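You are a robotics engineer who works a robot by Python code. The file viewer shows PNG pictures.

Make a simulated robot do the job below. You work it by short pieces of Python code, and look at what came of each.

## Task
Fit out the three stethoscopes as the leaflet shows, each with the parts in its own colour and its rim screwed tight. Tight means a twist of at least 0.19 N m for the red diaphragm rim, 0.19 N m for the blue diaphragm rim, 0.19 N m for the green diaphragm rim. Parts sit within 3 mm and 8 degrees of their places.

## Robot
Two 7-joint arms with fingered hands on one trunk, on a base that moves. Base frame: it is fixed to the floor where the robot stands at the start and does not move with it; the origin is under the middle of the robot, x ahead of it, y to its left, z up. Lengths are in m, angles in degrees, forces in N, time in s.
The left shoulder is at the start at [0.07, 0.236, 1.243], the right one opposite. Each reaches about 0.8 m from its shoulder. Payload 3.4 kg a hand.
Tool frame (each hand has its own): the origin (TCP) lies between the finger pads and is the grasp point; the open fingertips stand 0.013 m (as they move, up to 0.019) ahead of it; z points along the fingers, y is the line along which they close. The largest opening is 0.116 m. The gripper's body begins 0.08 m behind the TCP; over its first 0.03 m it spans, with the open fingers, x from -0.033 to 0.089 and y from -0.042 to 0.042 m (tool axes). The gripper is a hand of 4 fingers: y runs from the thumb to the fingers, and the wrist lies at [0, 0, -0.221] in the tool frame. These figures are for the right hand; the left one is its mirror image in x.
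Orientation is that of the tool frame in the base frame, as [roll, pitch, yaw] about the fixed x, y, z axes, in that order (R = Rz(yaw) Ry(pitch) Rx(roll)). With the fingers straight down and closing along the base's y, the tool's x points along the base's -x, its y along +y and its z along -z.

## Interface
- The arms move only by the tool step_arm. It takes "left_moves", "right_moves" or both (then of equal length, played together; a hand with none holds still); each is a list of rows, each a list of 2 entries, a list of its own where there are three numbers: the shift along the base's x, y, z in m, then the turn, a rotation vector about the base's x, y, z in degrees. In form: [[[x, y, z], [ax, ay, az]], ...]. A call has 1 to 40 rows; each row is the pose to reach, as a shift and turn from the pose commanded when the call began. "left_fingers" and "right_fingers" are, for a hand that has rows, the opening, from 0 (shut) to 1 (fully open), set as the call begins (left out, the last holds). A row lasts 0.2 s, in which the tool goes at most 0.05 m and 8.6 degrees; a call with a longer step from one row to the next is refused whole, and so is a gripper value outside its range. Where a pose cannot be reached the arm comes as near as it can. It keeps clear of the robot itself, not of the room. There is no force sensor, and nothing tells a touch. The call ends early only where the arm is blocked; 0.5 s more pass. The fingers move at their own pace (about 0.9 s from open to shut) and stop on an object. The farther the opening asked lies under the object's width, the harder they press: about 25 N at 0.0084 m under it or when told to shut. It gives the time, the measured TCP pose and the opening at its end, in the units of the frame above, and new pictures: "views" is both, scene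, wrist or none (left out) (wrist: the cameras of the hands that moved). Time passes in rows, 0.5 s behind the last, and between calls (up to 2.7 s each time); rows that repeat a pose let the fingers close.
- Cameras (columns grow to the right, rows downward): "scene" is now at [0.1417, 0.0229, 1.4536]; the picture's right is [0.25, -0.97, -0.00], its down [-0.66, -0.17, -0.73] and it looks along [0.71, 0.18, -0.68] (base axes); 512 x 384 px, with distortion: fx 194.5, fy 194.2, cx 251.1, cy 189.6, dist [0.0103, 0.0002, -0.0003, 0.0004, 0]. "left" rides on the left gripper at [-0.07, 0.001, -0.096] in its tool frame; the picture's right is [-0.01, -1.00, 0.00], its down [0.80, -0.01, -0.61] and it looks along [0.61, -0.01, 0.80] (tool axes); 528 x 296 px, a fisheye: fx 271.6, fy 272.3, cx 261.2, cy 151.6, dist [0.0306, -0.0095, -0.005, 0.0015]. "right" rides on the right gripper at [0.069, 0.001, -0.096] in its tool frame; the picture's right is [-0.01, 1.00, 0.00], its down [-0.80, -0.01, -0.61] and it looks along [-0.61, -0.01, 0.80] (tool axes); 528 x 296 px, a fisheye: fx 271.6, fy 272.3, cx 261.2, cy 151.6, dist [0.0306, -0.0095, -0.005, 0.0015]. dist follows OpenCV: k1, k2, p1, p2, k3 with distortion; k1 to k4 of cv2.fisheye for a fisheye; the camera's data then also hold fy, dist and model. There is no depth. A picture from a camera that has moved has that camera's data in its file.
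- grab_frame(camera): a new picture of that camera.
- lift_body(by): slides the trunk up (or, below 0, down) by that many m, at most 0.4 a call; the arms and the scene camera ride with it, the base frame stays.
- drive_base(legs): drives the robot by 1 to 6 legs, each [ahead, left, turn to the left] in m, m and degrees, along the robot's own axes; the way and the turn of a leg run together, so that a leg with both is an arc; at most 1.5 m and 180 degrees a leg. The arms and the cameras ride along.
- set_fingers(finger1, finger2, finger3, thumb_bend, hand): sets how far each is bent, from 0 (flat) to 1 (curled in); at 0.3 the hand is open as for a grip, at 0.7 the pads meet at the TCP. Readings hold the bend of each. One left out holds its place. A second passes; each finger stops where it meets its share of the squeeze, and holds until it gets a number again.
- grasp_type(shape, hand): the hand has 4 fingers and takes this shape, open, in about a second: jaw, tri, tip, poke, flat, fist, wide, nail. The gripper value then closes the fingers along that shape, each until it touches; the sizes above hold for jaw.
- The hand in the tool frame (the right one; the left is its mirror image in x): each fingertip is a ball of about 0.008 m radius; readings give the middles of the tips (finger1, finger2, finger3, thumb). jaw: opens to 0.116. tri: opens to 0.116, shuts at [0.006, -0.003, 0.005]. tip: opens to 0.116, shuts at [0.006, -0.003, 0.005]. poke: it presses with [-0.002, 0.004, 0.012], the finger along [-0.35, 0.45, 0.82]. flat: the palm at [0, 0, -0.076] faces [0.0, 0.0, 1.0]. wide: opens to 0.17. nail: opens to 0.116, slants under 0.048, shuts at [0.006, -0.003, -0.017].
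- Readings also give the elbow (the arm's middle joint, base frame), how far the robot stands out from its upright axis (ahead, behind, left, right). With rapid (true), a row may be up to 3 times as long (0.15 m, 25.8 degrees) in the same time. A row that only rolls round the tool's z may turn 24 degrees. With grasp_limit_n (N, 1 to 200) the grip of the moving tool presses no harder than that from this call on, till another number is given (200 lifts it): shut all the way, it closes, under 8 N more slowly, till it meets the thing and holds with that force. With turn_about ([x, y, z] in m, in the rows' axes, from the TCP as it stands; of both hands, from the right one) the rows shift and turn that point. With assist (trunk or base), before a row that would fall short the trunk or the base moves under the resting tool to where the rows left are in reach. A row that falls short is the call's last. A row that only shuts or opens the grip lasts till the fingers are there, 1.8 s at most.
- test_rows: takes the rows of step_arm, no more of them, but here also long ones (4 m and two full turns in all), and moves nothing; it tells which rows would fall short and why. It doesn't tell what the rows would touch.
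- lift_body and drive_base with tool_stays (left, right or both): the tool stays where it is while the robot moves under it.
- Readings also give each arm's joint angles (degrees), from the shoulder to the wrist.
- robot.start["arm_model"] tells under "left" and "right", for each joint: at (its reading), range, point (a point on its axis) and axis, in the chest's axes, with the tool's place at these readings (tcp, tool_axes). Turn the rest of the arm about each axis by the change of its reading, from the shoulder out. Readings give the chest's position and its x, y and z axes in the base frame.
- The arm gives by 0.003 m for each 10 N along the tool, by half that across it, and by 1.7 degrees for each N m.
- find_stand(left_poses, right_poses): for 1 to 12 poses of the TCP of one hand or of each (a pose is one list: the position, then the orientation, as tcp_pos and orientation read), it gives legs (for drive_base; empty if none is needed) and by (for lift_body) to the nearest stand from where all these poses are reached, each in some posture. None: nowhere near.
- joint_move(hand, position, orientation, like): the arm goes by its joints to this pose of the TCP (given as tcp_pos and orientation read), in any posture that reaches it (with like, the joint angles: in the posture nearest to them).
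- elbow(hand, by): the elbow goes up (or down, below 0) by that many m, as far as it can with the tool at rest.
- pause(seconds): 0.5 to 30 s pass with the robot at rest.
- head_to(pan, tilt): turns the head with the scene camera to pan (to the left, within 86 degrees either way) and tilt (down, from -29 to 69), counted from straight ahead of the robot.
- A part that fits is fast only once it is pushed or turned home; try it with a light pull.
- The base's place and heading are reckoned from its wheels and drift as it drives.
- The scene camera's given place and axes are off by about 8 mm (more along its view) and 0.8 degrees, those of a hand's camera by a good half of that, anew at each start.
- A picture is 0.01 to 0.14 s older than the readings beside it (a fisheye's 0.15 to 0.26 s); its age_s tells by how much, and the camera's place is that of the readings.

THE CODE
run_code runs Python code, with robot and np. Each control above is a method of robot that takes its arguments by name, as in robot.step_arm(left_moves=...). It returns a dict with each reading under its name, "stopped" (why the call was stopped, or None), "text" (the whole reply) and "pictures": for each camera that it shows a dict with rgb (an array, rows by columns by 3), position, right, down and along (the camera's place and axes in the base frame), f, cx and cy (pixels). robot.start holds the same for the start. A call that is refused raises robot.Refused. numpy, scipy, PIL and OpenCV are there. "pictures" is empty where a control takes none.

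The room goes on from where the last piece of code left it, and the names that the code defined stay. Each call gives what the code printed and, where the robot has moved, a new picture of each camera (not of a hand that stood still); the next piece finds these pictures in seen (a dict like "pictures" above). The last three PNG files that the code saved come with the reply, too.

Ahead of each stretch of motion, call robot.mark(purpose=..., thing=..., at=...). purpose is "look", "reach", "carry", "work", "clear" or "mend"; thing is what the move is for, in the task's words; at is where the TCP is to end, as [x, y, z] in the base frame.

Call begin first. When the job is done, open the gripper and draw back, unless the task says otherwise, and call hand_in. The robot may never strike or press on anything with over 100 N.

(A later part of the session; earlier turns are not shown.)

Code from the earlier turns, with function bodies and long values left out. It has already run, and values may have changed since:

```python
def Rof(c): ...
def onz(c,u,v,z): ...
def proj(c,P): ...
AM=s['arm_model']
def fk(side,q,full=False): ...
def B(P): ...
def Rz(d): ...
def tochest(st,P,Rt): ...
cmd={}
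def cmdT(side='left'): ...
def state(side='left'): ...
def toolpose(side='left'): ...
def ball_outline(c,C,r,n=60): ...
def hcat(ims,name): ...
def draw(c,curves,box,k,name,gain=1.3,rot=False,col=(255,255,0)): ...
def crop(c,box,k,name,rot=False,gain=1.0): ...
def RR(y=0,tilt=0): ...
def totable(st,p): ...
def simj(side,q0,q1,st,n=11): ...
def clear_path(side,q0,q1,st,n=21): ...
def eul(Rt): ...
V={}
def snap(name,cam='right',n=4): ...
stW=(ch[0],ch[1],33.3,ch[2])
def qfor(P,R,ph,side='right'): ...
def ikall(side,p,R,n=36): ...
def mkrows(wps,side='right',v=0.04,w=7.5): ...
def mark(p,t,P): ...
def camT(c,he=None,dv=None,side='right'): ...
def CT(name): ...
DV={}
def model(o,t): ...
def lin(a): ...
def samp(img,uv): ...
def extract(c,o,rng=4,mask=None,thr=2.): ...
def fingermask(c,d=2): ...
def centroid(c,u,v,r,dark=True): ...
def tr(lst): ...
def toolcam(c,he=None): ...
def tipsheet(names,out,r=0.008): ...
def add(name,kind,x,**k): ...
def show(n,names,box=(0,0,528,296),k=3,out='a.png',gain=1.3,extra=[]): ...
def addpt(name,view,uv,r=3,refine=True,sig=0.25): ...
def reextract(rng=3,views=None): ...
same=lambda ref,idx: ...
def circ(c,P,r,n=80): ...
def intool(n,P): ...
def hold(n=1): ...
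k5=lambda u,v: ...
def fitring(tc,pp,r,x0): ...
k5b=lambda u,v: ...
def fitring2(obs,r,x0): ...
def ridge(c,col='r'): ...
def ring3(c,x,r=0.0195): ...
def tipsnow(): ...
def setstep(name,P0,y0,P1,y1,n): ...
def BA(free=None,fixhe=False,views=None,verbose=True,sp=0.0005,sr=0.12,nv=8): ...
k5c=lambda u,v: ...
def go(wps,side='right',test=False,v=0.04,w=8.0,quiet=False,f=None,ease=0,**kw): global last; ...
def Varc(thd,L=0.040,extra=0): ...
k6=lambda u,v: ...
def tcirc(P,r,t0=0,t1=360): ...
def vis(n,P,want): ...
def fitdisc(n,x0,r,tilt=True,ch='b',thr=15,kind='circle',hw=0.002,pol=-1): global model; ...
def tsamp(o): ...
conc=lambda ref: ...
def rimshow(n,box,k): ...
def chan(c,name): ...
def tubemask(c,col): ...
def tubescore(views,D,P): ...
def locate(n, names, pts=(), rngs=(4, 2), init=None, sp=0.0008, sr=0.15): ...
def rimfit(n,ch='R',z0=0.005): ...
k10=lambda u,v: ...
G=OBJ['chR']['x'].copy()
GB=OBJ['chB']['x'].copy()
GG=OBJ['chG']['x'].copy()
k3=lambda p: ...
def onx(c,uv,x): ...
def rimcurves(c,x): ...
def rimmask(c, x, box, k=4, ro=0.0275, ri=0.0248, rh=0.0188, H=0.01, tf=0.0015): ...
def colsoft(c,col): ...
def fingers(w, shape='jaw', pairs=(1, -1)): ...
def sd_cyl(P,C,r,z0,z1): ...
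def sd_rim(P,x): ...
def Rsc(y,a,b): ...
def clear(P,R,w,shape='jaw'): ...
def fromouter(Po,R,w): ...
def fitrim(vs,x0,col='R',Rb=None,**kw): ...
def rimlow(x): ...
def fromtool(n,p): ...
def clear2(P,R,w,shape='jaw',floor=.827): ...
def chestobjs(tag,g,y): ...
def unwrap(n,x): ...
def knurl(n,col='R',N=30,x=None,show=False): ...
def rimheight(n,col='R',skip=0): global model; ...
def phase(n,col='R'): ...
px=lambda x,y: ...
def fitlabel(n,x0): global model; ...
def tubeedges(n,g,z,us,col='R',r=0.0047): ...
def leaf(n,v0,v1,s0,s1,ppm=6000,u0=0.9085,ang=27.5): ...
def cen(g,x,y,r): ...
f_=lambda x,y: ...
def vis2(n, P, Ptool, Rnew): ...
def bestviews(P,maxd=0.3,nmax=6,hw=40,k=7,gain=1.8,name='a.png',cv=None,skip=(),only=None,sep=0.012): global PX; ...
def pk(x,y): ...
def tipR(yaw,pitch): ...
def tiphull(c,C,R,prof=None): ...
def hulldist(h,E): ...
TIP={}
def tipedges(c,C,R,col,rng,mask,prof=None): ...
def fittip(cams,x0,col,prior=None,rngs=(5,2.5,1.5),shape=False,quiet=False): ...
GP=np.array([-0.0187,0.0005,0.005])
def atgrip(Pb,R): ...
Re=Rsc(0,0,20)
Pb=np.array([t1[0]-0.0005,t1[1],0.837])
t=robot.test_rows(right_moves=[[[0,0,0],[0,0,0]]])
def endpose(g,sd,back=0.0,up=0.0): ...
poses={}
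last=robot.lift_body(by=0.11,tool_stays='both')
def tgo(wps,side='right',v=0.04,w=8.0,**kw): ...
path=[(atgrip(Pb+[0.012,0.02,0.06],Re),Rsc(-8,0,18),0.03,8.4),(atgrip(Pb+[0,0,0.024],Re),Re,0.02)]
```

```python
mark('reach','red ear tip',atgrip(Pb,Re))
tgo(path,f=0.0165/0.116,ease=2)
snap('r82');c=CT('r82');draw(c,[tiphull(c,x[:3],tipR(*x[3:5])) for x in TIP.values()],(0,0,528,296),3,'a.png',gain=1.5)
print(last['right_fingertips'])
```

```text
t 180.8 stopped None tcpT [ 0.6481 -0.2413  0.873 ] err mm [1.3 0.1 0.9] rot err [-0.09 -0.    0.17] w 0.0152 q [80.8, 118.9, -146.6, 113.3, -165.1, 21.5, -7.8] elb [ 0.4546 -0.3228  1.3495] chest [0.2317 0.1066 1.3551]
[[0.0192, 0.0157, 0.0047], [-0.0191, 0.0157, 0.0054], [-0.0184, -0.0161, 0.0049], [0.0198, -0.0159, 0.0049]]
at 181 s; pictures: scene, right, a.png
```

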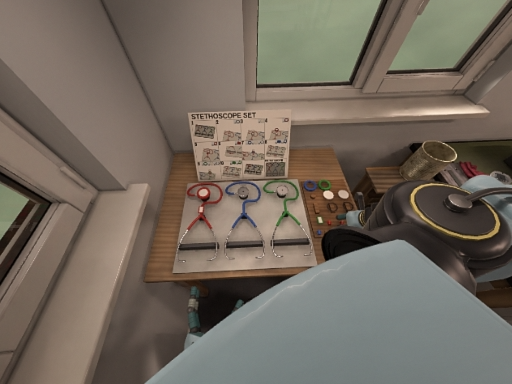

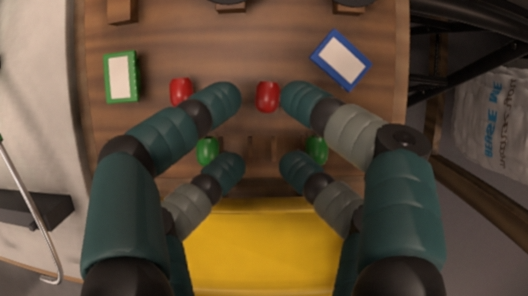

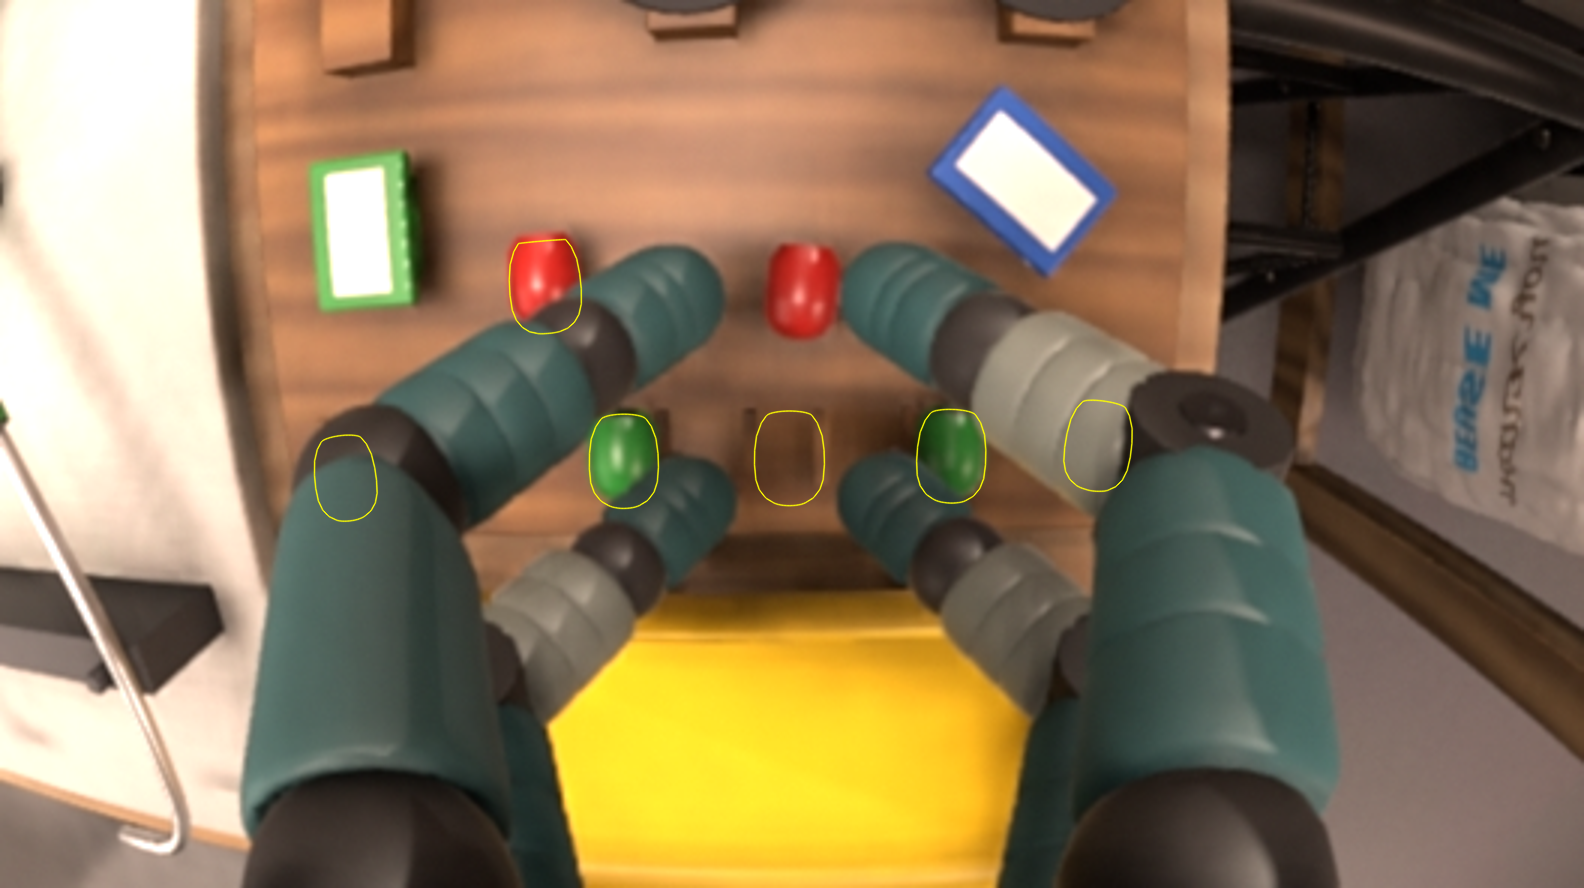

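```python
locate('r82',['tagG','tagB'],rngs=(4,2,1.5),sp=0.002,sr=0.25)
c=CT('r82');p=onz(c,*k3((802,292)),0.8335);print(p)
TIP['R1']=fittip([c],[*p,0,0],'R',prior=[.01,.01,.0003,15,2])
x=fittip([c],TIP['R2'][:5],'R',prior=[.01,.01,.0003,15,2])
t1=TIP['R1'][:3];Pb=np.array([t1[0]-0.0005,t1[1],0.837])
st=(stW[0],stW[1],stW[2],1.354)
for nm,(P,R) in (('pick',(atgrip(Pb,Re),Re)),('end',endpose(G,-1))):
    print(nm)
    for q,E,mg,ph in ikall('right',*tochest(st,P,R),n=np.arange(-180,180,15)):
        if mg[:6].min()>0 and q[5]>0: print(' ',round(ph),np.round(q),round(mg[:6].min()))
ims=[]
for n in ('r0','r1','s0','s1','s2','s3'):
    if n in V:
        c=CT(n) if n[0]=='r' else camT(V[n],he=np.zeros(6));uv=proj(c,(0.655,-0.22,0.833))[0].astype(int);print(n,uv);ims.append(crop(V[n],(uv[0]-35,uv[1]-35,uv[0]+35,uv[1]+35),4,None,gain=1.4))
hcat(ims,'a.png')
```

```text
r82 dv [-1.1  0.1  0.2] [-0.02  0.06 -0.03] {'tagG': 28, 'tagB': 28}
[ 0.6631 -0.2447  0.8335]
tip [ 663.2 -244.7  833.4] [-7.11  0.64  1.    1.  ] [42] med 0.3
tip [ 667.  -195.3  833.4] [1.36 0.11 1.   1.  ] [32] med 0.19
pick
  -180 [125.  77. 145. 104. 144.  25.  79.] 2
  -180 [-55. 103. -35. 104. 144.  25.  79.] 11
  -165 [ 16.  97. -96. 104. 159.  19.  52.] 5
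  -90 [ -60.   32.   31.  104. -137.   41.  -72.] 6
  -75 [ -53.   21.   36.  104. -138.   49.  -84.] 13
  -60 [ -45.   12.   42.  104. -142.   56.  -95.] 21
  -45 [ -36.    3.   50.  104. -146.   63. -105.] 18
  -30 [ -26.   -4.   58.  104. -152.   69. -116.] 12
  -15 [ -15.  -10.   68.  104. -158.   73. -127.] 6
  60 [ 46.  -3. 123. 104. 164.  76. 177.] 0
  75 [ 55.   4. 131. 104. 157.  73. 166.] 7
  90 [ 64.  13. 139. 104. 151.  68. 155.] 8
  105 [ 72.  23. 145. 104. 145.  62. 145.] 2
end
  -135 [  89.  -11. -144.   79.  -66.   56.  110.] 3
  -120 [  82.   -4. -133.   79.  -79.   65.  113.] 14
  -105 [  75.    2. -122.   79.  -91.   74.  113.] 25
  -90 [  66.    7. -110.   79. -103.   83.  112.] 30
  -75 [  56.    9.  -98.   79. -115.   91.  109.] 24
  -60 [  46.    9.  -85.   79. -127.   99.  105.] 16
  -45 [  36.    7.  -72.   79. -141.  105.   98.] 10
  -30 [  27.    3.  -60.   79. -155.  110.   90.] 5
  15 [  6. -18. -28.  79. 158. 111.  62.] 4
r0 [ 44 -65]
r1 [294 -34]
s0 [348 213]
s1 [348 213]
s2 [348 213]
s3 [348 213]
at 181 s; pictures: a.png
```

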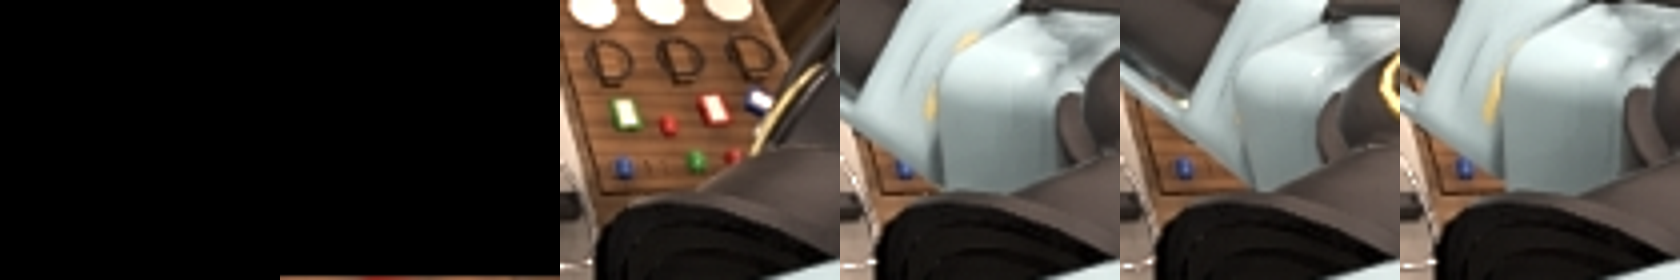

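```python
yt=TIP['R1'][3];Re1=Rsc(yt*0.8,0,20)
for q,E,mg,ph in ikall('right',*tochest(st,atgrip(Pb,Re1),Re1),n=np.arange(-165,-85,5)):
    if q[5]>0: print(' ',round(ph),np.round(q),round(mg[:6].min()))
Pe,Rr=endpose(G,-1,0.016,0.0)
p1=[(atgrip(Pb+[0,0,0.015],Re1),Re1,0.02),(atgrip(Pb,Re1),Re1,0.006)]
p2=[(atgrip(Pb+[0,0,0.025],Re1),Re1,0.012),(atgrip(Pb+[0.01,0.06,0.07],Rsc(-15,0,20)),Rsc(-15,0,20)),(atgrip((0.66,0.05,0.91),Rsc(-50,0,20)),Rsc(-50,0,20)),(Pe+[0.01,-0.01,0.035],Rsc(-88,0,20)),(Pe,Rr,0.015)]
go(p1,test=True);go(p1+p2,test=True)
```

```text
-165 [-171.   84.   91.  105.  164.   22.   53.] -105
  -165 [  9.  96. -89. 105. 164.  22.  53.] 0
  -160 [-138.   83.   60.  105.  170.   21.   43.] -72
  -160 [  42.   97. -120.  105.  170.   21.   43.] -6
  -155 [-116.   80.   42.  105.  177.   20.   32.] -50
  -155 [  64.  100. -138.  105.  177.   20.   32.] -13
  -150 [-104.   77.   33.  105. -176.   20.   22.] -38
  -150 [  76.  103. -147.  105. -176.   20.   22.] -12
  -145 [ -96.   73.   28.  105. -169.   21.   11.] -30
  -145 [  84.  107. -152.  105. -169.   21.   11.] -5
  -140 [ -90.   69.   25.  105. -163.   22.    1.] -24
  -140 [  90.  111. -155.  105. -163.   22.    1.] -8
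  -135 [ -86.   66.   24.  105. -158.   23.   -8.] -20
  -135 [  94.  114. -156.  105. -158.   23.   -8.] -9
  -130 [ -82.   62.   23.  105. -153.   25.  -17.] -16
  -130 [  98.  118. -157.  105. -153.   25.  -17.] -10
  -125 [ -79.   58.   23.  105. -150.   26.  -25.] -13
  -125 [ 101.  122. -157.  105. -150.   26.  -25.] -10
  -120 [ -76.   54.   24.  105. -147.   28.  -32.] -10
  -120 [ 104.  126. -156.  105. -147.   28.  -32.] -9
  -115 [ -73.   50.   24.  105. -144.   31.  -38.] -7
  -115 [ 107.  130. -156.  105. -144.   31.  -38.] -9
  -110 [ -70.   47.   25.  105. -143.   33.  -44.] -4
  -110 [ 110.  133. -155.  105. -143.   33.  -44.] -8
  -105 [ -68.   43.   26.  105. -142.   35.  -49.] -2
  -105 [ 112.  137. -154.  105. -142.   35.  -49.] -7
  -100 [ -65.   39.   27.  105. -141.   37.  -54.] 1
  -100 [ 115.  141. -153.  105. -141.   37.  -54.] -6
  -95 [ -63.   36.   29.  105. -141.   40.  -59.] 3
  -95 [ 117.  144. -151.  105. -141.   40.  -59.] -4
  -90 [ -60.   32.   30.  105. -140.   42.  -63.] 6
  -90 [ 120.  148. -150.  105. -140.   42.  -63.] -3
5 right hand would fall short: row 4, 5 (row 4: joint 3, 5 at its end (1 is at the shoulder); short by 0.004 m and 0.0 degrees; another posture of the arm reaches the last pose; with assist the robot looks for a place from which the rows are in reach)
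26 right hand would fall short: row 4, 5 (row 4: joint 3, 5 at its end (1 is at the shoulder); short by 0.004 m and 0.0 degrees; another posture of the arm reaches the last pose; with assist the robot looks for a place from which the rows are in reach)
at 181 s; pictures: scene
```

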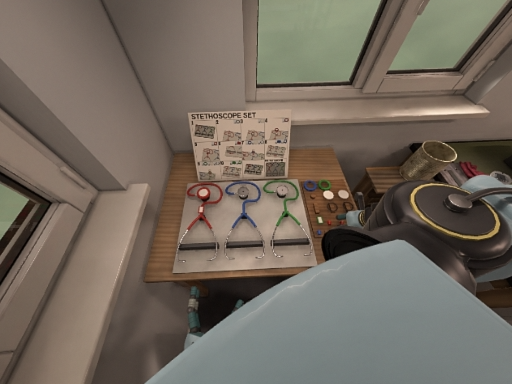

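```python
Ph=atgrip(Pb+[0,0,0.095],Re1)
sol=[s_ for s_ in ikall('right',*tochest(st,Ph,Re1),n=np.arange(-90,-20,10)) if s_[0][5]>0 and s_[2].min()>0]
for s_ in sol: print(round(s_[3]),np.round(s_[0]),round(s_[2].min()))
qn=max(sol,key=lambda s_:s_[2].min())[0]
q0=np.array(last['right_joint angles'])
P0,R0=cmdT('right');Pup=P0+[0.015,0,0.07]
go([(Pup,R0,0.025)],test=True)
s0=[s_ for s_ in ikall('right',*tochest(st,Pup,R0),n=np.arange(-180,0,3)) if s_[2].min()>0];qa=min(s0,key=lambda s_:np.abs(s_[0]-q0).sum())[0];print(np.round(qa))
for t in np.linspace(0,1,11):
    p,R,J=fk('right',qa+(qn-qa)*t,full=True);W=lambda p:Rz(st[2])@p+[st[0],st[1],st[3]];print(np.round(W(p),3),np.round(Rz(st[2])@R[:,2],2),'elb',np.round(W(J[3]),2))
```

```text
-80 [ -65.   24.   47.  121. -134.   58.  -70.] 1
-70 [ -58.   18.   49.  121. -136.   64.  -76.] 8
-60 [ -51.   12.   51.  121. -139.   70.  -83.] 15
-50 [ -44.    7.   54.  121. -142.   75.  -90.] 22
-40 [ -36.    2.   58.  121. -146.   80.  -97.] 18
-30 [ -28.   -3.   62.  121. -151.   84. -104.] 13
3 every row is in reach
[  52.  122. -118.  123. -154.   19.   -9.]
[ 0.662 -0.241  0.942] [ 0.34 -0.   -0.94] elb [ 0.46 -0.31  1.42]
[ 0.723 -0.163  0.945] [ 0.38  0.07 -0.92] elb [ 0.52 -0.3   1.4 ]
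[ 0.753 -0.061  0.946] [ 0.4   0.19 -0.9 ] elb [ 0.56 -0.28  1.37]
[0.759 0.041 0.955] [ 0.4   0.32 -0.86] elb [ 0.59 -0.26  1.32]
[0.757 0.121 0.977] [ 0.4   0.44 -0.81] elb [ 0.59 -0.25  1.27]
[0.764 0.166 1.005] [ 0.42  0.51 -0.75] elb [ 0.58 -0.23  1.22]
[0.783 0.165 1.025] [ 0.45  0.53 -0.72] elb [ 0.54 -0.22  1.18]
[0.806 0.116 1.024] [ 0.5   0.47 -0.73] elb [ 0.5  -0.22  1.15]
[0.809 0.022 0.999] [ 0.52  0.35 -0.78] elb [ 0.44 -0.21  1.13]
[ 0.772 -0.106  0.964] [ 0.47  0.17 -0.87] elb [ 0.37 -0.2   1.13]
[ 0.678 -0.246  0.943] [ 0.34 -0.03 -0.94] elb [ 0.3  -0.19  1.15]
at 181 s; pictures: scene
```

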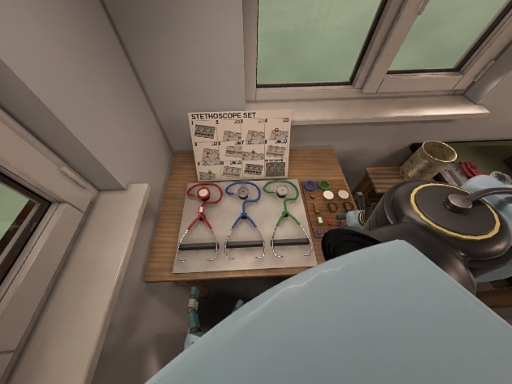

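```python
mark('mend','red ear tip',Ph)
go([(Pup,R0,0.025)])
try:
    last=robot.joint_move(hand='right',position=B(Ph).tolist(),orientation=eul(Re1),like=[float(a) for a in qn])
    cmd['right']=(B(Ph),Rz(14.5)@Re1);state('right')
except robot.Refused as e: print('refused',e)
```

```text
t 181.8 stopped None tcpT [ 0.6616 -0.2408  0.9426] err mm [-0.2  0.5  0.5] rot err [-0.09 -0.    0.17] w 0.0152 q [57.8, 123.9, -120.8, 123.5, -149.3, 21.1, -16.8] elb [ 0.4514 -0.3156  1.4131] chest [0.2316 0.1069 1.3551]
t 186.6 stopped None tcpT [ 0.6777 -0.2441  0.9434] err mm [-0.9  1.6  0.3] rot err [ 0.02  0.2  -0.11] w 0.0153 q [-46.8, 8.8, 52.6, 121.7, -141.0, 73.1, -86.9] elb [ 0.2996 -0.2022  1.1593] chest [0.2298 0.108  1.3542]
at 187 s; pictures: scene, right
```

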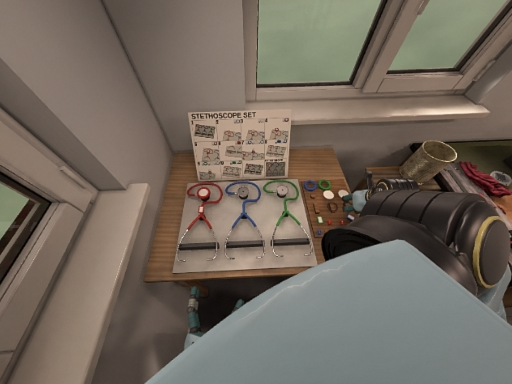

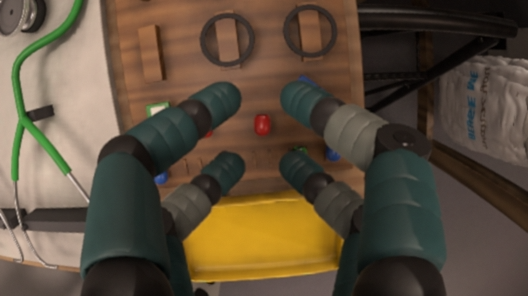

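```python
TL=22
Re1=Rsc(yt*0.8,0,TL)
def endpose(g,sd,back=0.0,up=0.0):
    R=Rsc(90*sd,0,TL);return atgrip((0.537,g[1]+sd*(0.036-back),0.8715+up),R),R
Pe,Rr=endpose(G,-1,0.016,0.0)
p1=[(atgrip(Pb+[0,0,0.016],Re1),Re1,0.025)]
p2=[(atgrip(Pb+[0,0,0.025],Re1),Re1,0.012),(atgrip(Pb+[0.025,0.06,0.06],Rsc(-15,0,TL)),Rsc(-15,0,TL)),(atgrip((0.68,0.05,0.90),Rsc(-50,0,TL)),Rsc(-50,0,TL)),(Pe+[0.01,-0.01,0.03],Rsc(-88,0,TL)),(Pe,Rr,0.015)]
go(p1+[(atgrip(Pb,Re1),Re1,0.006)]+p2,test=True)
mark('reach','red ear tip',atgrip(Pb,Re1))
tgo(p1,f=0.020/0.116,ease=2)
snap('r83');locate('r83',['tagG','tagB','gasM','gasR'],rngs=(5,2,1.5),sp=0.002,sr=0.25)
c=CT('r83');TIP['R1']=fittip([CT('r82'),c],TIP['R1'][:5],'R',prior=[.01,.01,.0005,15,2])
draw(c,[tiphull(c,x[:3],tipR(*x[3:5])) for x in TIP.values()],(100,20,430,240),4,'a.png',gain=1.5)
print(intool('r83',TIP['R1'][:3]))
```

```text
28 every row is in reach
t 188.7 stopped None tcpT [ 0.678  -0.2461  0.8645] err mm [-0.2 -0.3 -0.1] rot err [ 0.02  0.2  -0.01] w 0.0189 q [-42.2, 5.5, 46.3, 108.8, -146.4, 59.3, -92.4] elb [ 0.3042 -0.1809  1.1386] chest [0.2299 0.1082 1.3543]
r83 dv [-1.1  1.6 -0.9] [-0.23  0.12  0.04] {'tagG': 8, 'gasM': 33, 'gasR': 26}
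tip [ 663.2 -244.6  833.2] [-6.79  1.26  1.    1.  ] [43, 48] med 0.39
[-0.0263  0.0019  0.0234]
at 189 s; pictures: scene, right, a.png
```

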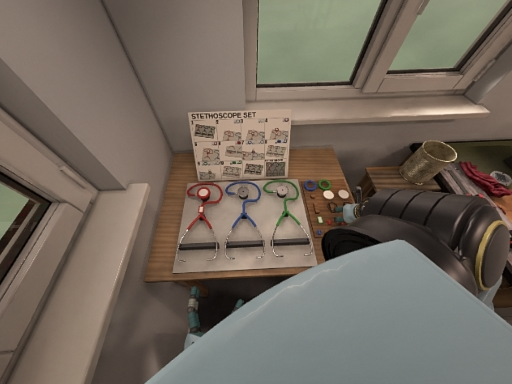

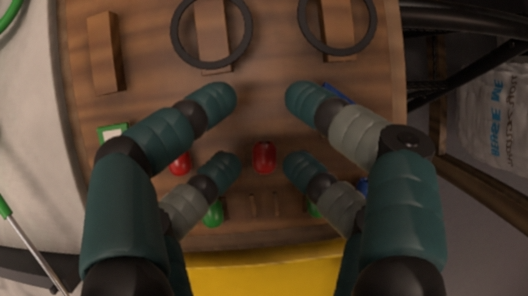

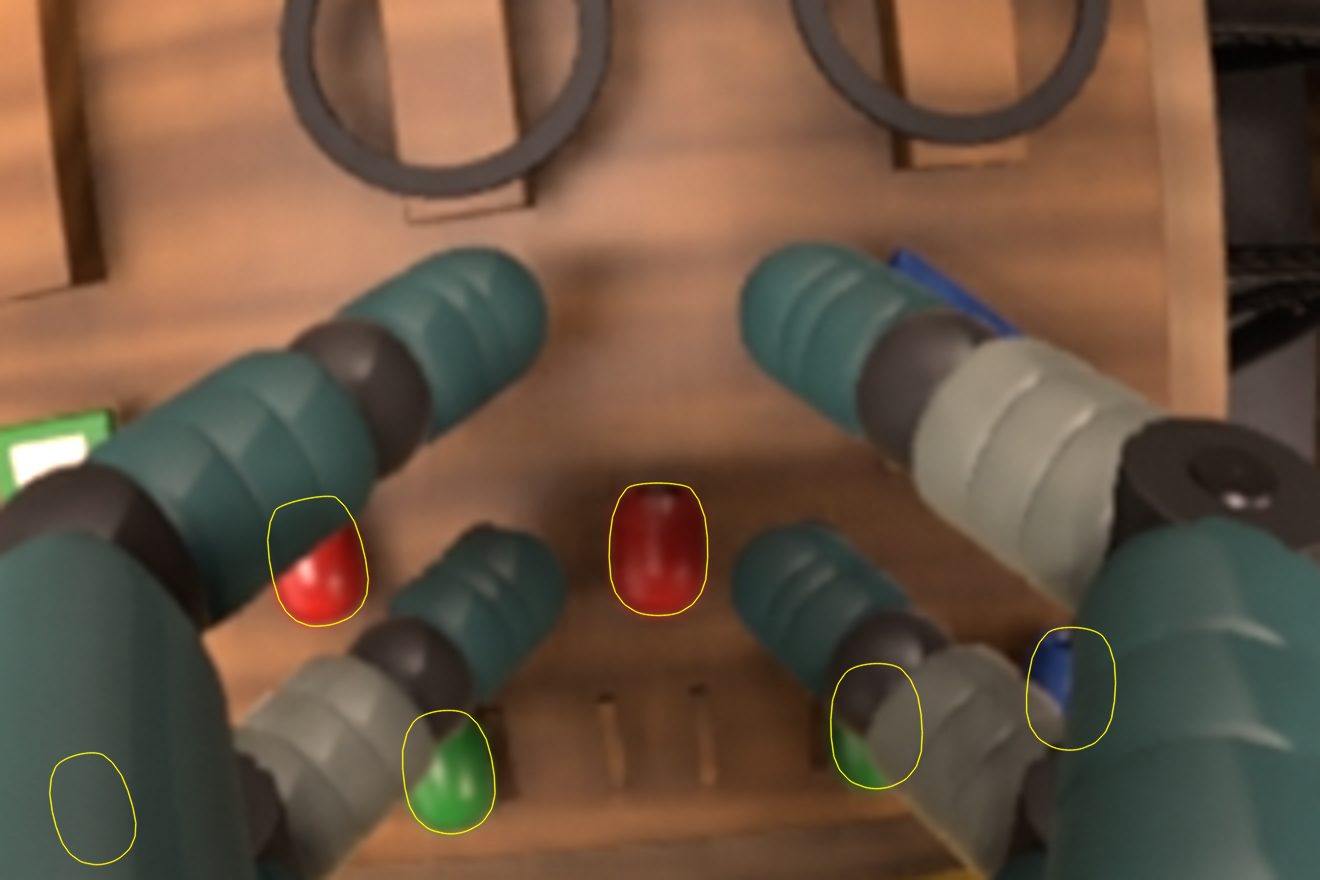

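```python
t1=TIP['R1'][:3];Pb=np.array([t1[0]-0.0005,t1[1],0.8362])
P=vis('r83',Pb,GP);print(P)
go([(P,Re1,0.006)],ease=2)
snap('r84');locate('r84',['tagG','tagB','gasM','gasR'],rngs=(5,2,1.5),sp=0.002,sr=0.25,init=DV['r83'])
c=CT('r84');x=fittip([c],TIP['R1'][:5],'R',prior=[.01,.01,.0003,15,2])
print('tip rel. to pads (table axes)',np.round(Re1@(intool('r84',x[:3])-GP)*1e3,1),last['right_fingertips'])
draw(c,[tiphull(c,x[:3],tipR(*x[3:5]))],(180,90,350,230),7,'a.png',gain=2.0)
```

```text
[ 0.6773 -0.2472  0.8478]
t 189.7 stopped None tcpT [ 0.6788 -0.2459  0.8498] err mm [1.5 1.3 2. ] rot err [-0.09  0.01 -0.05] w 0.019 q [-41.3, 5.8, 45.3, 105.6, -146.6, 56.9, -93.2] elb [ 0.3119 -0.1782  1.1361] chest [0.2295 0.1085 1.3543]
r84 dv [ 0.1  1.2 -0.2] [-0.03  0.18 -0.09] {'tagG': 12, 'gasM': 28, 'gasR': 23}
tip [ 663.1 -244.4  833. ] [-7.05  1.21  1.    1.  ] [48] med 0.38
tip rel. to pads (table axes) [ 0.   0.5 -5.2] [[0.0189, 0.018, 0.0042], [-0.019, 0.0185, 0.0053], [-0.0196, -0.0183, 0.0052], [0.0188, -0.0184, 0.0045]]
at 190 s; pictures: scene, right, a.png
```

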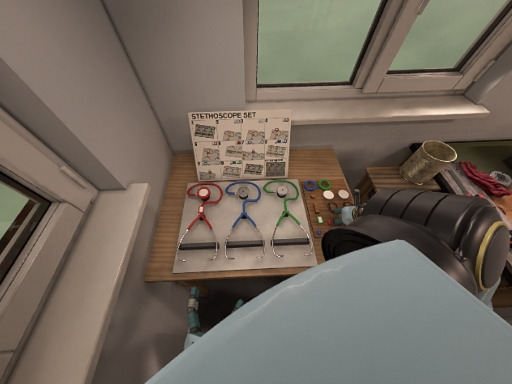

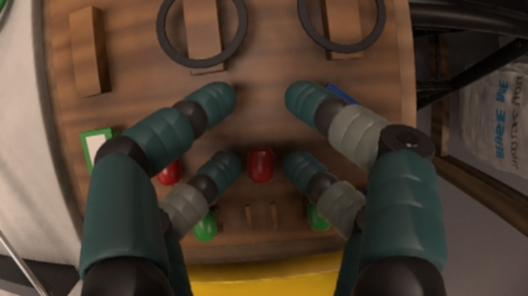

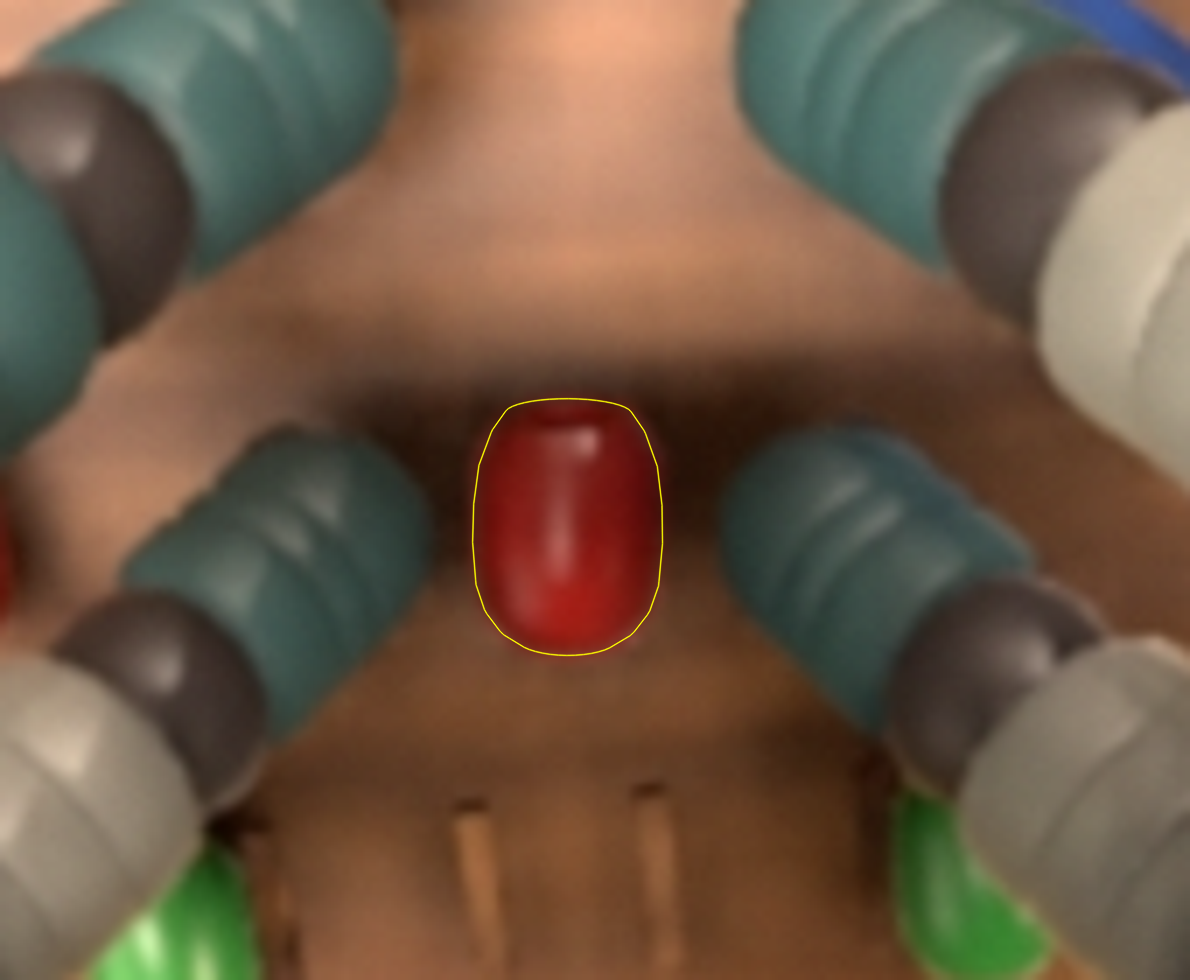

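```python
P=cmdT('right')[0]+[0,0,-0.002]
go([(P,Re1)],ease=1)
snap('r85');locate('r85',['tagG','tagB','gasM','gasR'],rngs=(3,2,1.5),sp=0.002,sr=0.25,init=DV['r84'])
c=CT('r85');x=fittip([c],TIP['R1'][:5],'R',prior=[.01,.01,.0003,15,2])
print('tip rel. to pads (table axes)',np.round(Re1@(intool('r85',x[:3])-GP)*1e3,1),last['right_fingertips'],CT('r85')['position']-CT('r84')['position'])
draw(c,[tiphull(c,x[:3],tipR(*x[3:5]))],(180,90,350,230),7,'a.png',gain=2.0)
```

```text
t 190.2 stopped None tcpT [ 0.6789 -0.2455  0.8496] err mm [1.6 1.7 3.8] rot err [-0.18  0.02 -0.09] w 0.0193 q [-41.2, 5.9, 45.2, 105.5, -146.8, 56.8, -93.2] elb [ 0.3111 -0.1819  1.1379] chest [0.2297 0.1092 1.3546]
r85 dv [ 0.1  1.  -0.2] [ 0.02  0.18 -0.09] {'tagG': 12, 'gasM': 28, 'gasR': 23}
tip [ 663.1 -244.4  833. ] [-7.46  1.26  1.    1.  ] [47] med 0.34
tip rel. to pads (table axes) [-0.   0.3 -4.9] [[0.0189, 0.018, 0.0042], [-0.019, 0.0185, 0.0053], [-0.0197, -0.0178, 0.0037], [0.0188, -0.0184, 0.0045]] [ 0.      0.0003 -0.0002]
at 190 s; pictures: scene, a.png
```

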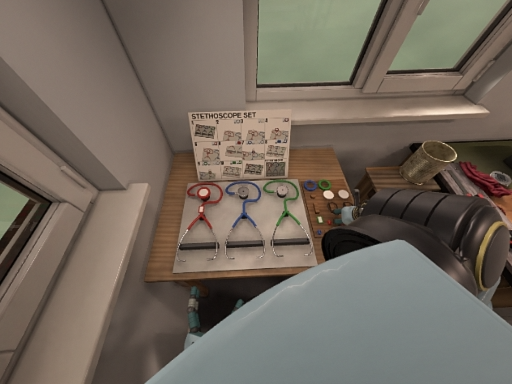

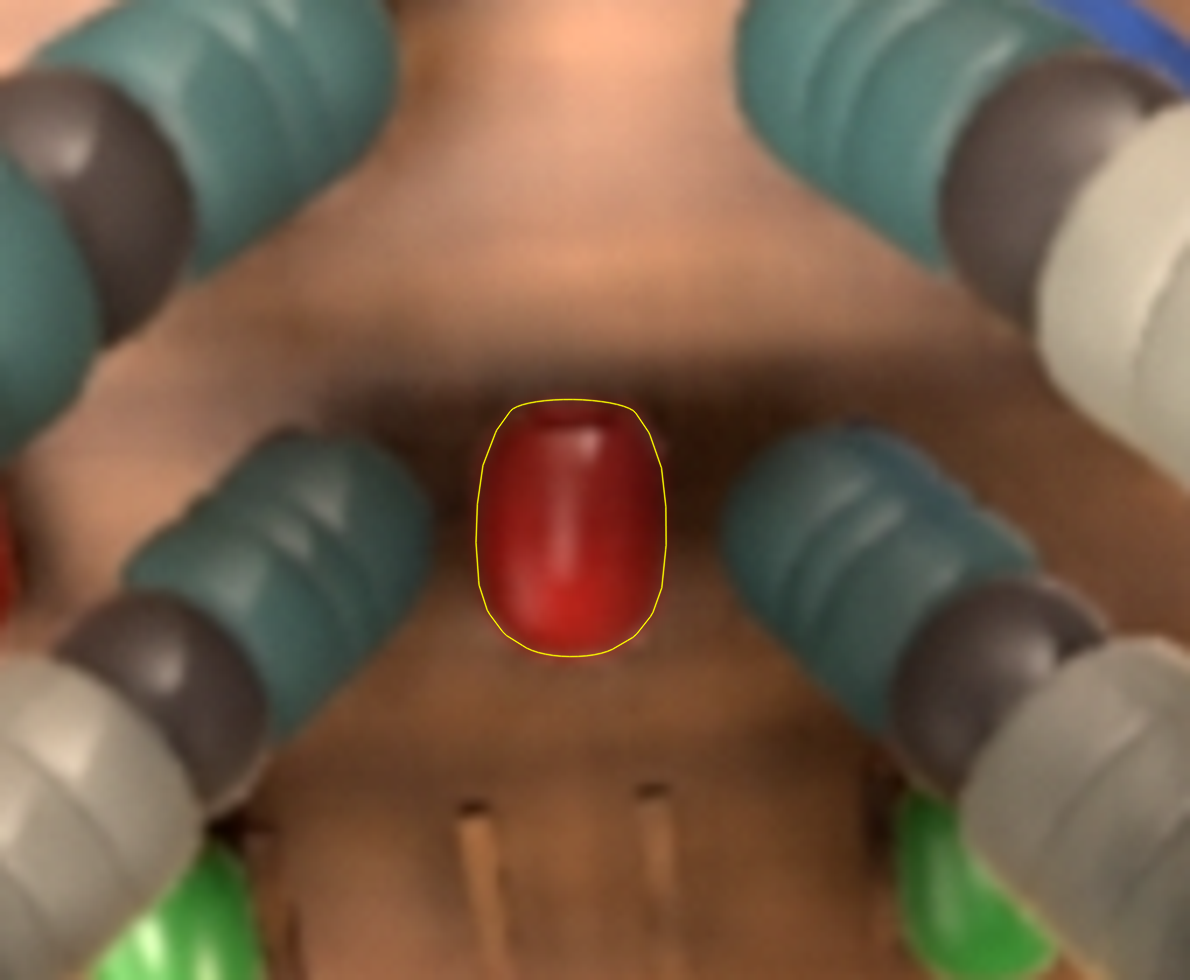

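```python
P=cmdT('right')[0]+[0.0005,0.0005,0.003]
go([(P,Re1)],quiet=True)
go(hold(3),f=0.006/0.116,grasp_limit_n=1.0)
print(last['right_fingertips'])
Rtool0=Rsc(0,0,TL).T   # tip axes (bore along +x of the table at y=0) in the tool frame
def handcam(n):
    # the hand camera in a frame with the table's axes at y=0 and the origin between the far pads
    tc=toolcam(V[n]);R=Rsc(0,0,TL);o=dict(tc);o['position']=R@(tc['position']-GP)
    for k_ in ('right','down','along'): o[k_]=R@tc[k_]
    return o
def tipinhand(n,col,x0=(0,0,-0.005,0,0),prior=(.01,.01,.004,15,10)):
    c=handcam(n);x=fittip([c],x0,col,prior=prior,rngs=(5,2.5,1.5));return x,tiphull(c,x[:3],tipR(*x[3:5]))
tipinhand('r85','R')
snap('r86');xh,cv=tipinhand('r86','R');a_=draw(V['r86'],[cv],(210,120,320,210),7,None,gain=2.0)
mark('carry','red ear tip',Pe)
go([(P+[0,0,0.006],Re1,0.006),(P+[0,0,0.016],Re1,0.01)],ease=1)
print(last['right_fingertips'])
snap('r87');xh,cv=tipinhand('r87','R');b_=draw(V['r87'],[cv],(210,120,320,210),7,None,gain=2.0)
hcat([a_,b_],'a.png')
```

```text
t 192.1 stopped None tcpT [ 0.6786 -0.2453  0.8497] err mm [0.8 1.3 0.9] rot err [ 0.01  0.1  -0.01] w 0.0106 q [-41.3, 5.8, 45.2, 105.8, -146.8, 57.0, -93.0] elb [ 0.3071 -0.1788  1.1397] chest [0.2305 0.1068 1.3546]
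[[0.019, 0.0116, 0.0041], [-0.0191, 0.0145, 0.0051], [-0.0192, -0.0142, 0.0048], [0.0191, -0.0115, 0.0045]]
tip [-1.   0.2 -7.7] [-2.33 -2.8   1.    1.  ] [48] med 0.19
tip [-0.5  0.1 -6.4] [-1.97 -3.49  1.    1.  ] [37] med 0.17
t 193.3 stopped None tcpT [ 0.678  -0.2466  0.8642] err mm [ 0.2  0.1 -0.6] rot err [ 0.01  0.1  -0.01] w 0.0104 q [-42.6, 6.0, 46.1, 108.7, -146.1, 59.0, -92.1] elb [ 0.3074 -0.1816  1.1437] chest [0.231  0.1067 1.3546]
[[0.019, 0.0116, 0.0041], [-0.0191, 0.0126, 0.0048], [-0.0189, -0.0134, 0.0046], [0.0191, -0.0115, 0.0045]]
tip [-0.6  0.4 -7.9] [-1.94  2.14  1.    1.  ] [37] med 0.18
at 193 s; pictures: scene, right, a.png
```

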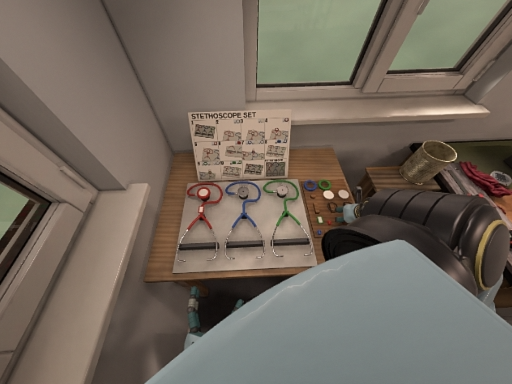

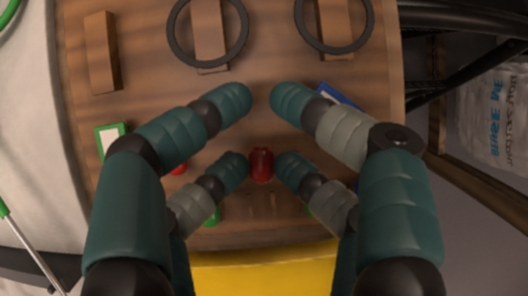

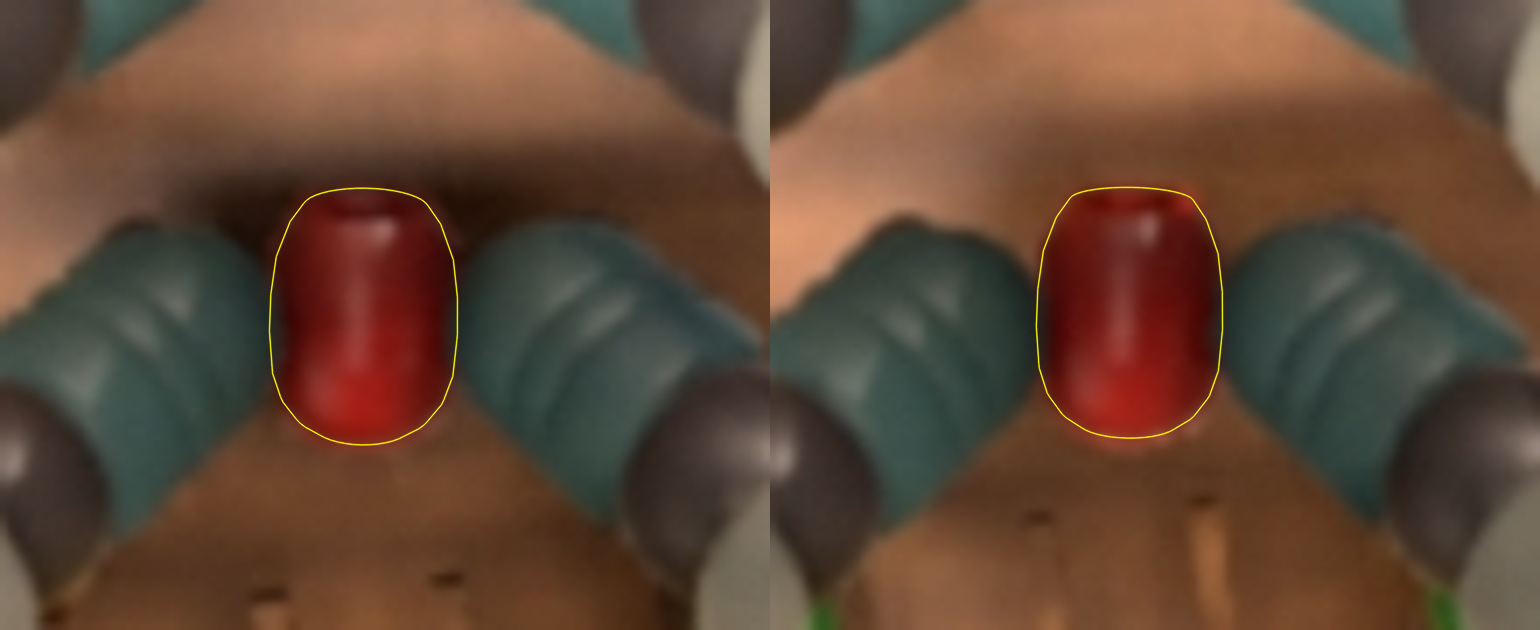

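```python
def endpose(g,sd,back=0.0,up=0.0,dy=0.0):
    R=Rsc(90*sd+dy,0,TL);return atgrip((0.537,g[1]+sd*(0.036-back),0.8735+up),R),R
Pe,Rr=endpose(G,-1,0.0165,0.0,2)
p2=[(atgrip(Pb+[0.02,0.05,0.06],Rsc(-15,0,TL)),Rsc(-15,0,TL),0.035),(atgrip((0.67,0.04,0.90),Rsc(-50,0,TL)),Rsc(-50,0,TL),0.048),(Pe+[0.012,-0.012,0.028],Rsc(-86,0,TL),0.046),(Pe,Rr,0.017)]
tgo(p2,w=8.4,ease=2)
print(last['right_fingertips'])
snap('r88');xh,cv=tipinhand('r88','R');c=CT('r88')
draw(V['r88'],[cv,proj(c,(0.537,G[1]-0.036,0.868)),proj(c,(0.537,G[1]+0.036,0.868))],(0,0,528,296),3,'a.png',gain=1.5)
l=snap('l29','left');crop(l,(120,60,240,150),10,'b.png',gain=1.4)
```

```text
t 198.0 stopped None tcpT [0.5384 0.2781 0.8846] err mm [ 0.3  0.7 -0.5] rot err [0.1  0.1  0.26] w 0.0103 q [42.4, 3.6, -78.7, 72.2, -134.1, 103.5, 98.6] elb [0.571  0.0604 1.1546] chest [0.2306 0.1099 1.3538]
[[0.019, 0.0116, 0.0041], [-0.0191, 0.0126, 0.0048], [-0.0186, -0.0137, 0.004], [0.0191, -0.0115, 0.0045]]
tip [-0.3  0.6 -7.5] [-0.23  2.29  1.    1.  ] [33] med 0.11
at 198 s; pictures: scene, right, a.png, b.png
```

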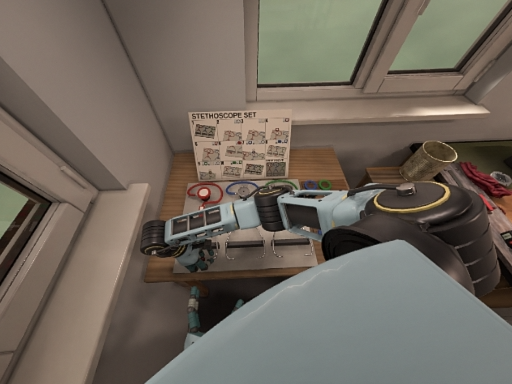

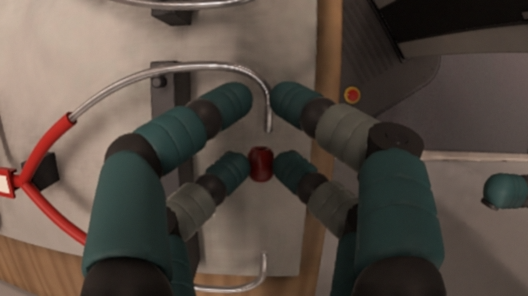

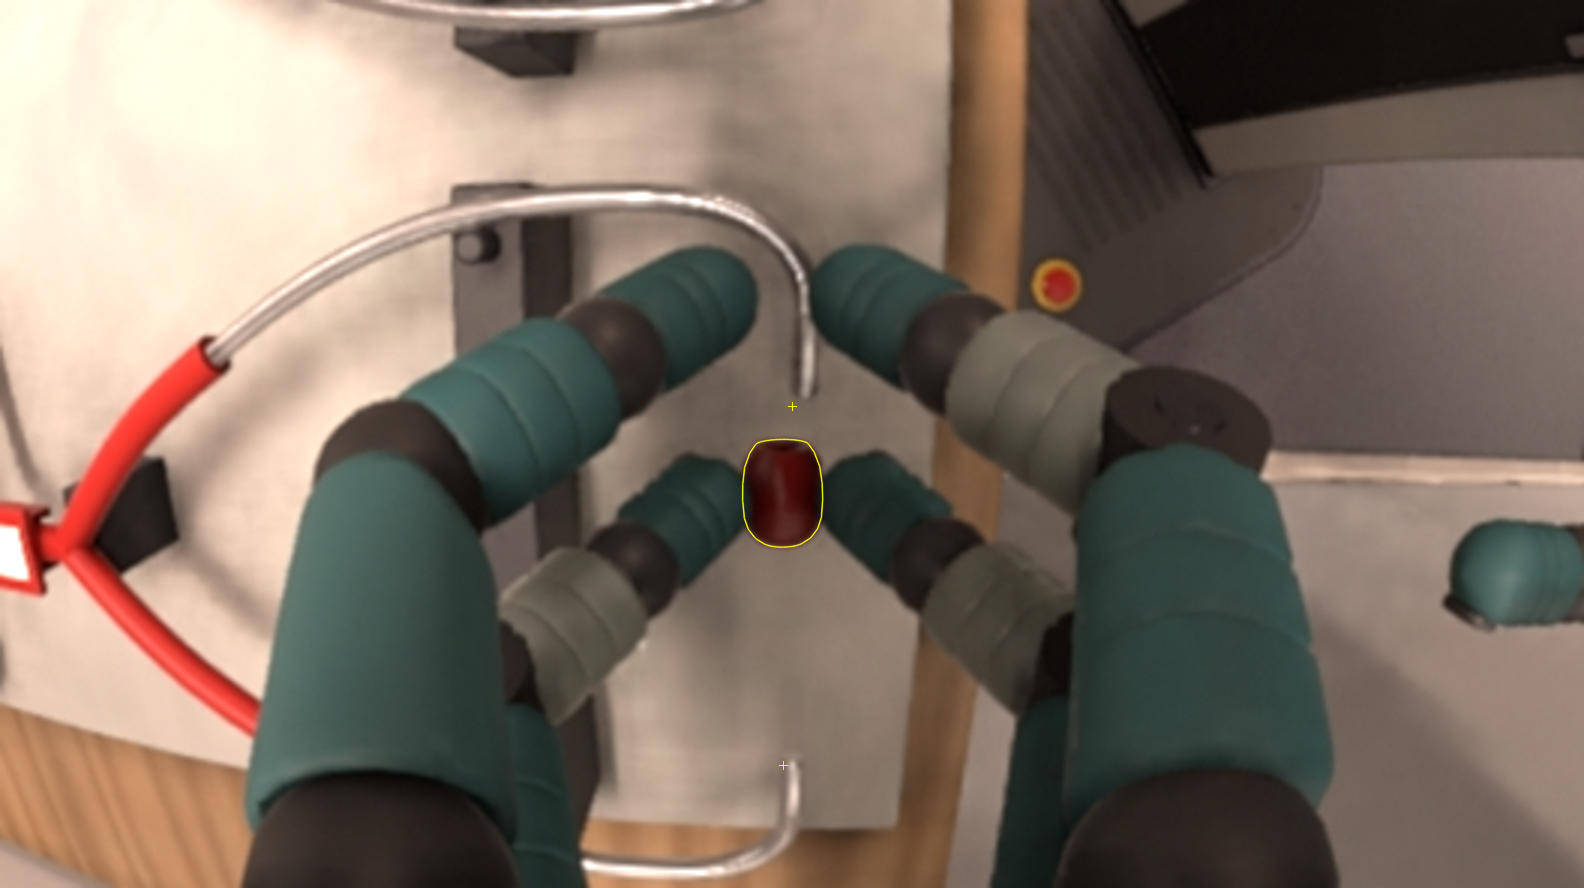

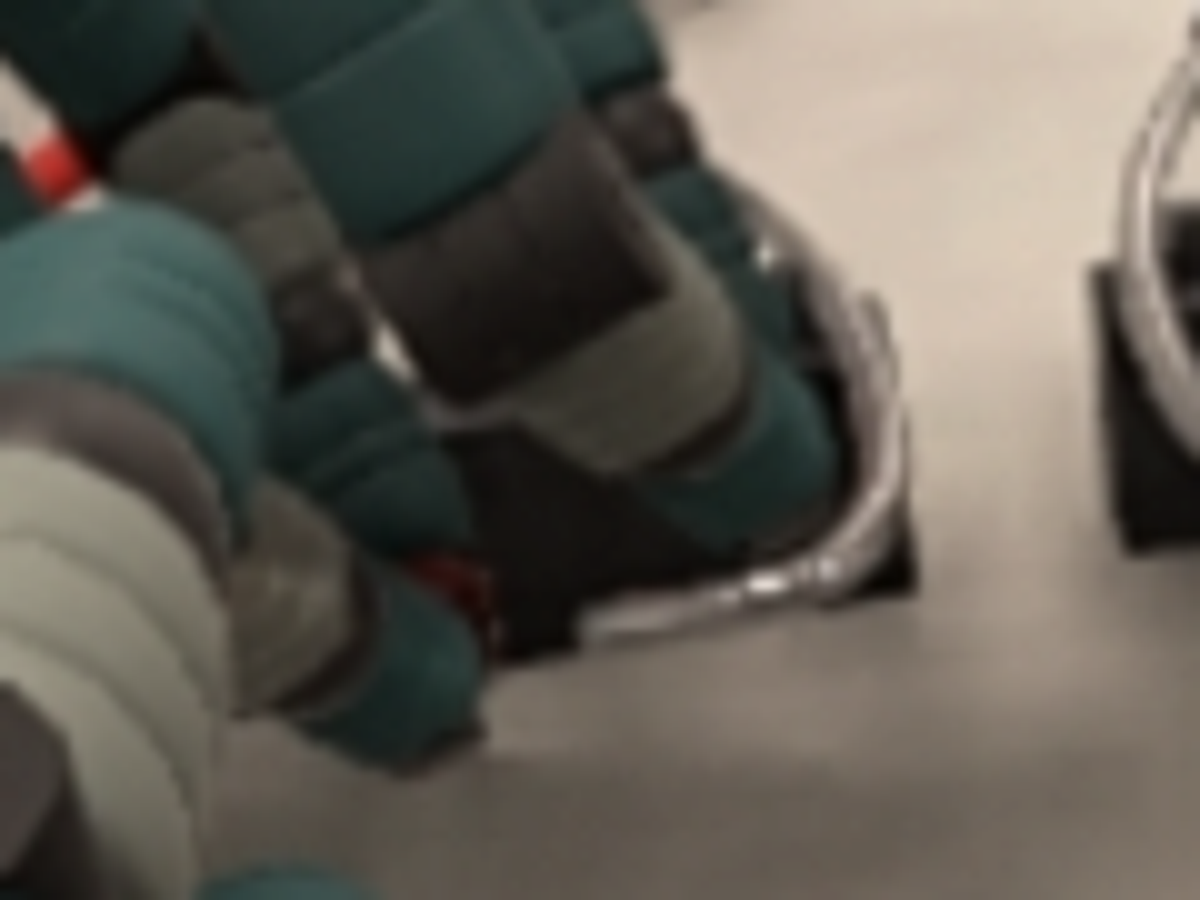

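```python
def HT(n):
    # hand frame (origin between far pads, x to the bore, z up) -> table
    c=CT(n);h=handcam(n);R=Rof(c).T@Rof(h);return R,c['position']-R@h['position']
def inH(n,c):
    R,p=HT(n);o=dict(c);o['position']=R.T@(c['position']-p)
    for k_ in ('right','down','along'): o[k_]=R.T@c[k_]
    return o
lc=inH('r88',CT('l29'));hc=handcam('r88');Rh=Rsc(0,0,TL)
balls=[Rh@(t-GP+[0.0003,0.0005,0]) for t in V['r88']['tips']]
print(np.round(balls,4))
draw(V['l29'],[ball_outline(lc,b_,0.008) for b_ in balls]+[tiphull(lc,np.array([0,0.0005,-0.0055]),np.eye(3))],(130,85,220,150),14,'a.png',gain=2.6)
crop(V['r88'],(235,90,300,190),11,'b.png',gain=2.0)
```

```text
[[ 0.0349 -0.0116  0.0151]
 [-0.0002 -0.0126  0.0001]
 [-0.      0.0137  0.0011]
 [ 0.0351  0.0115  0.0147]]
at 198 s; pictures: a.png, b.png
```

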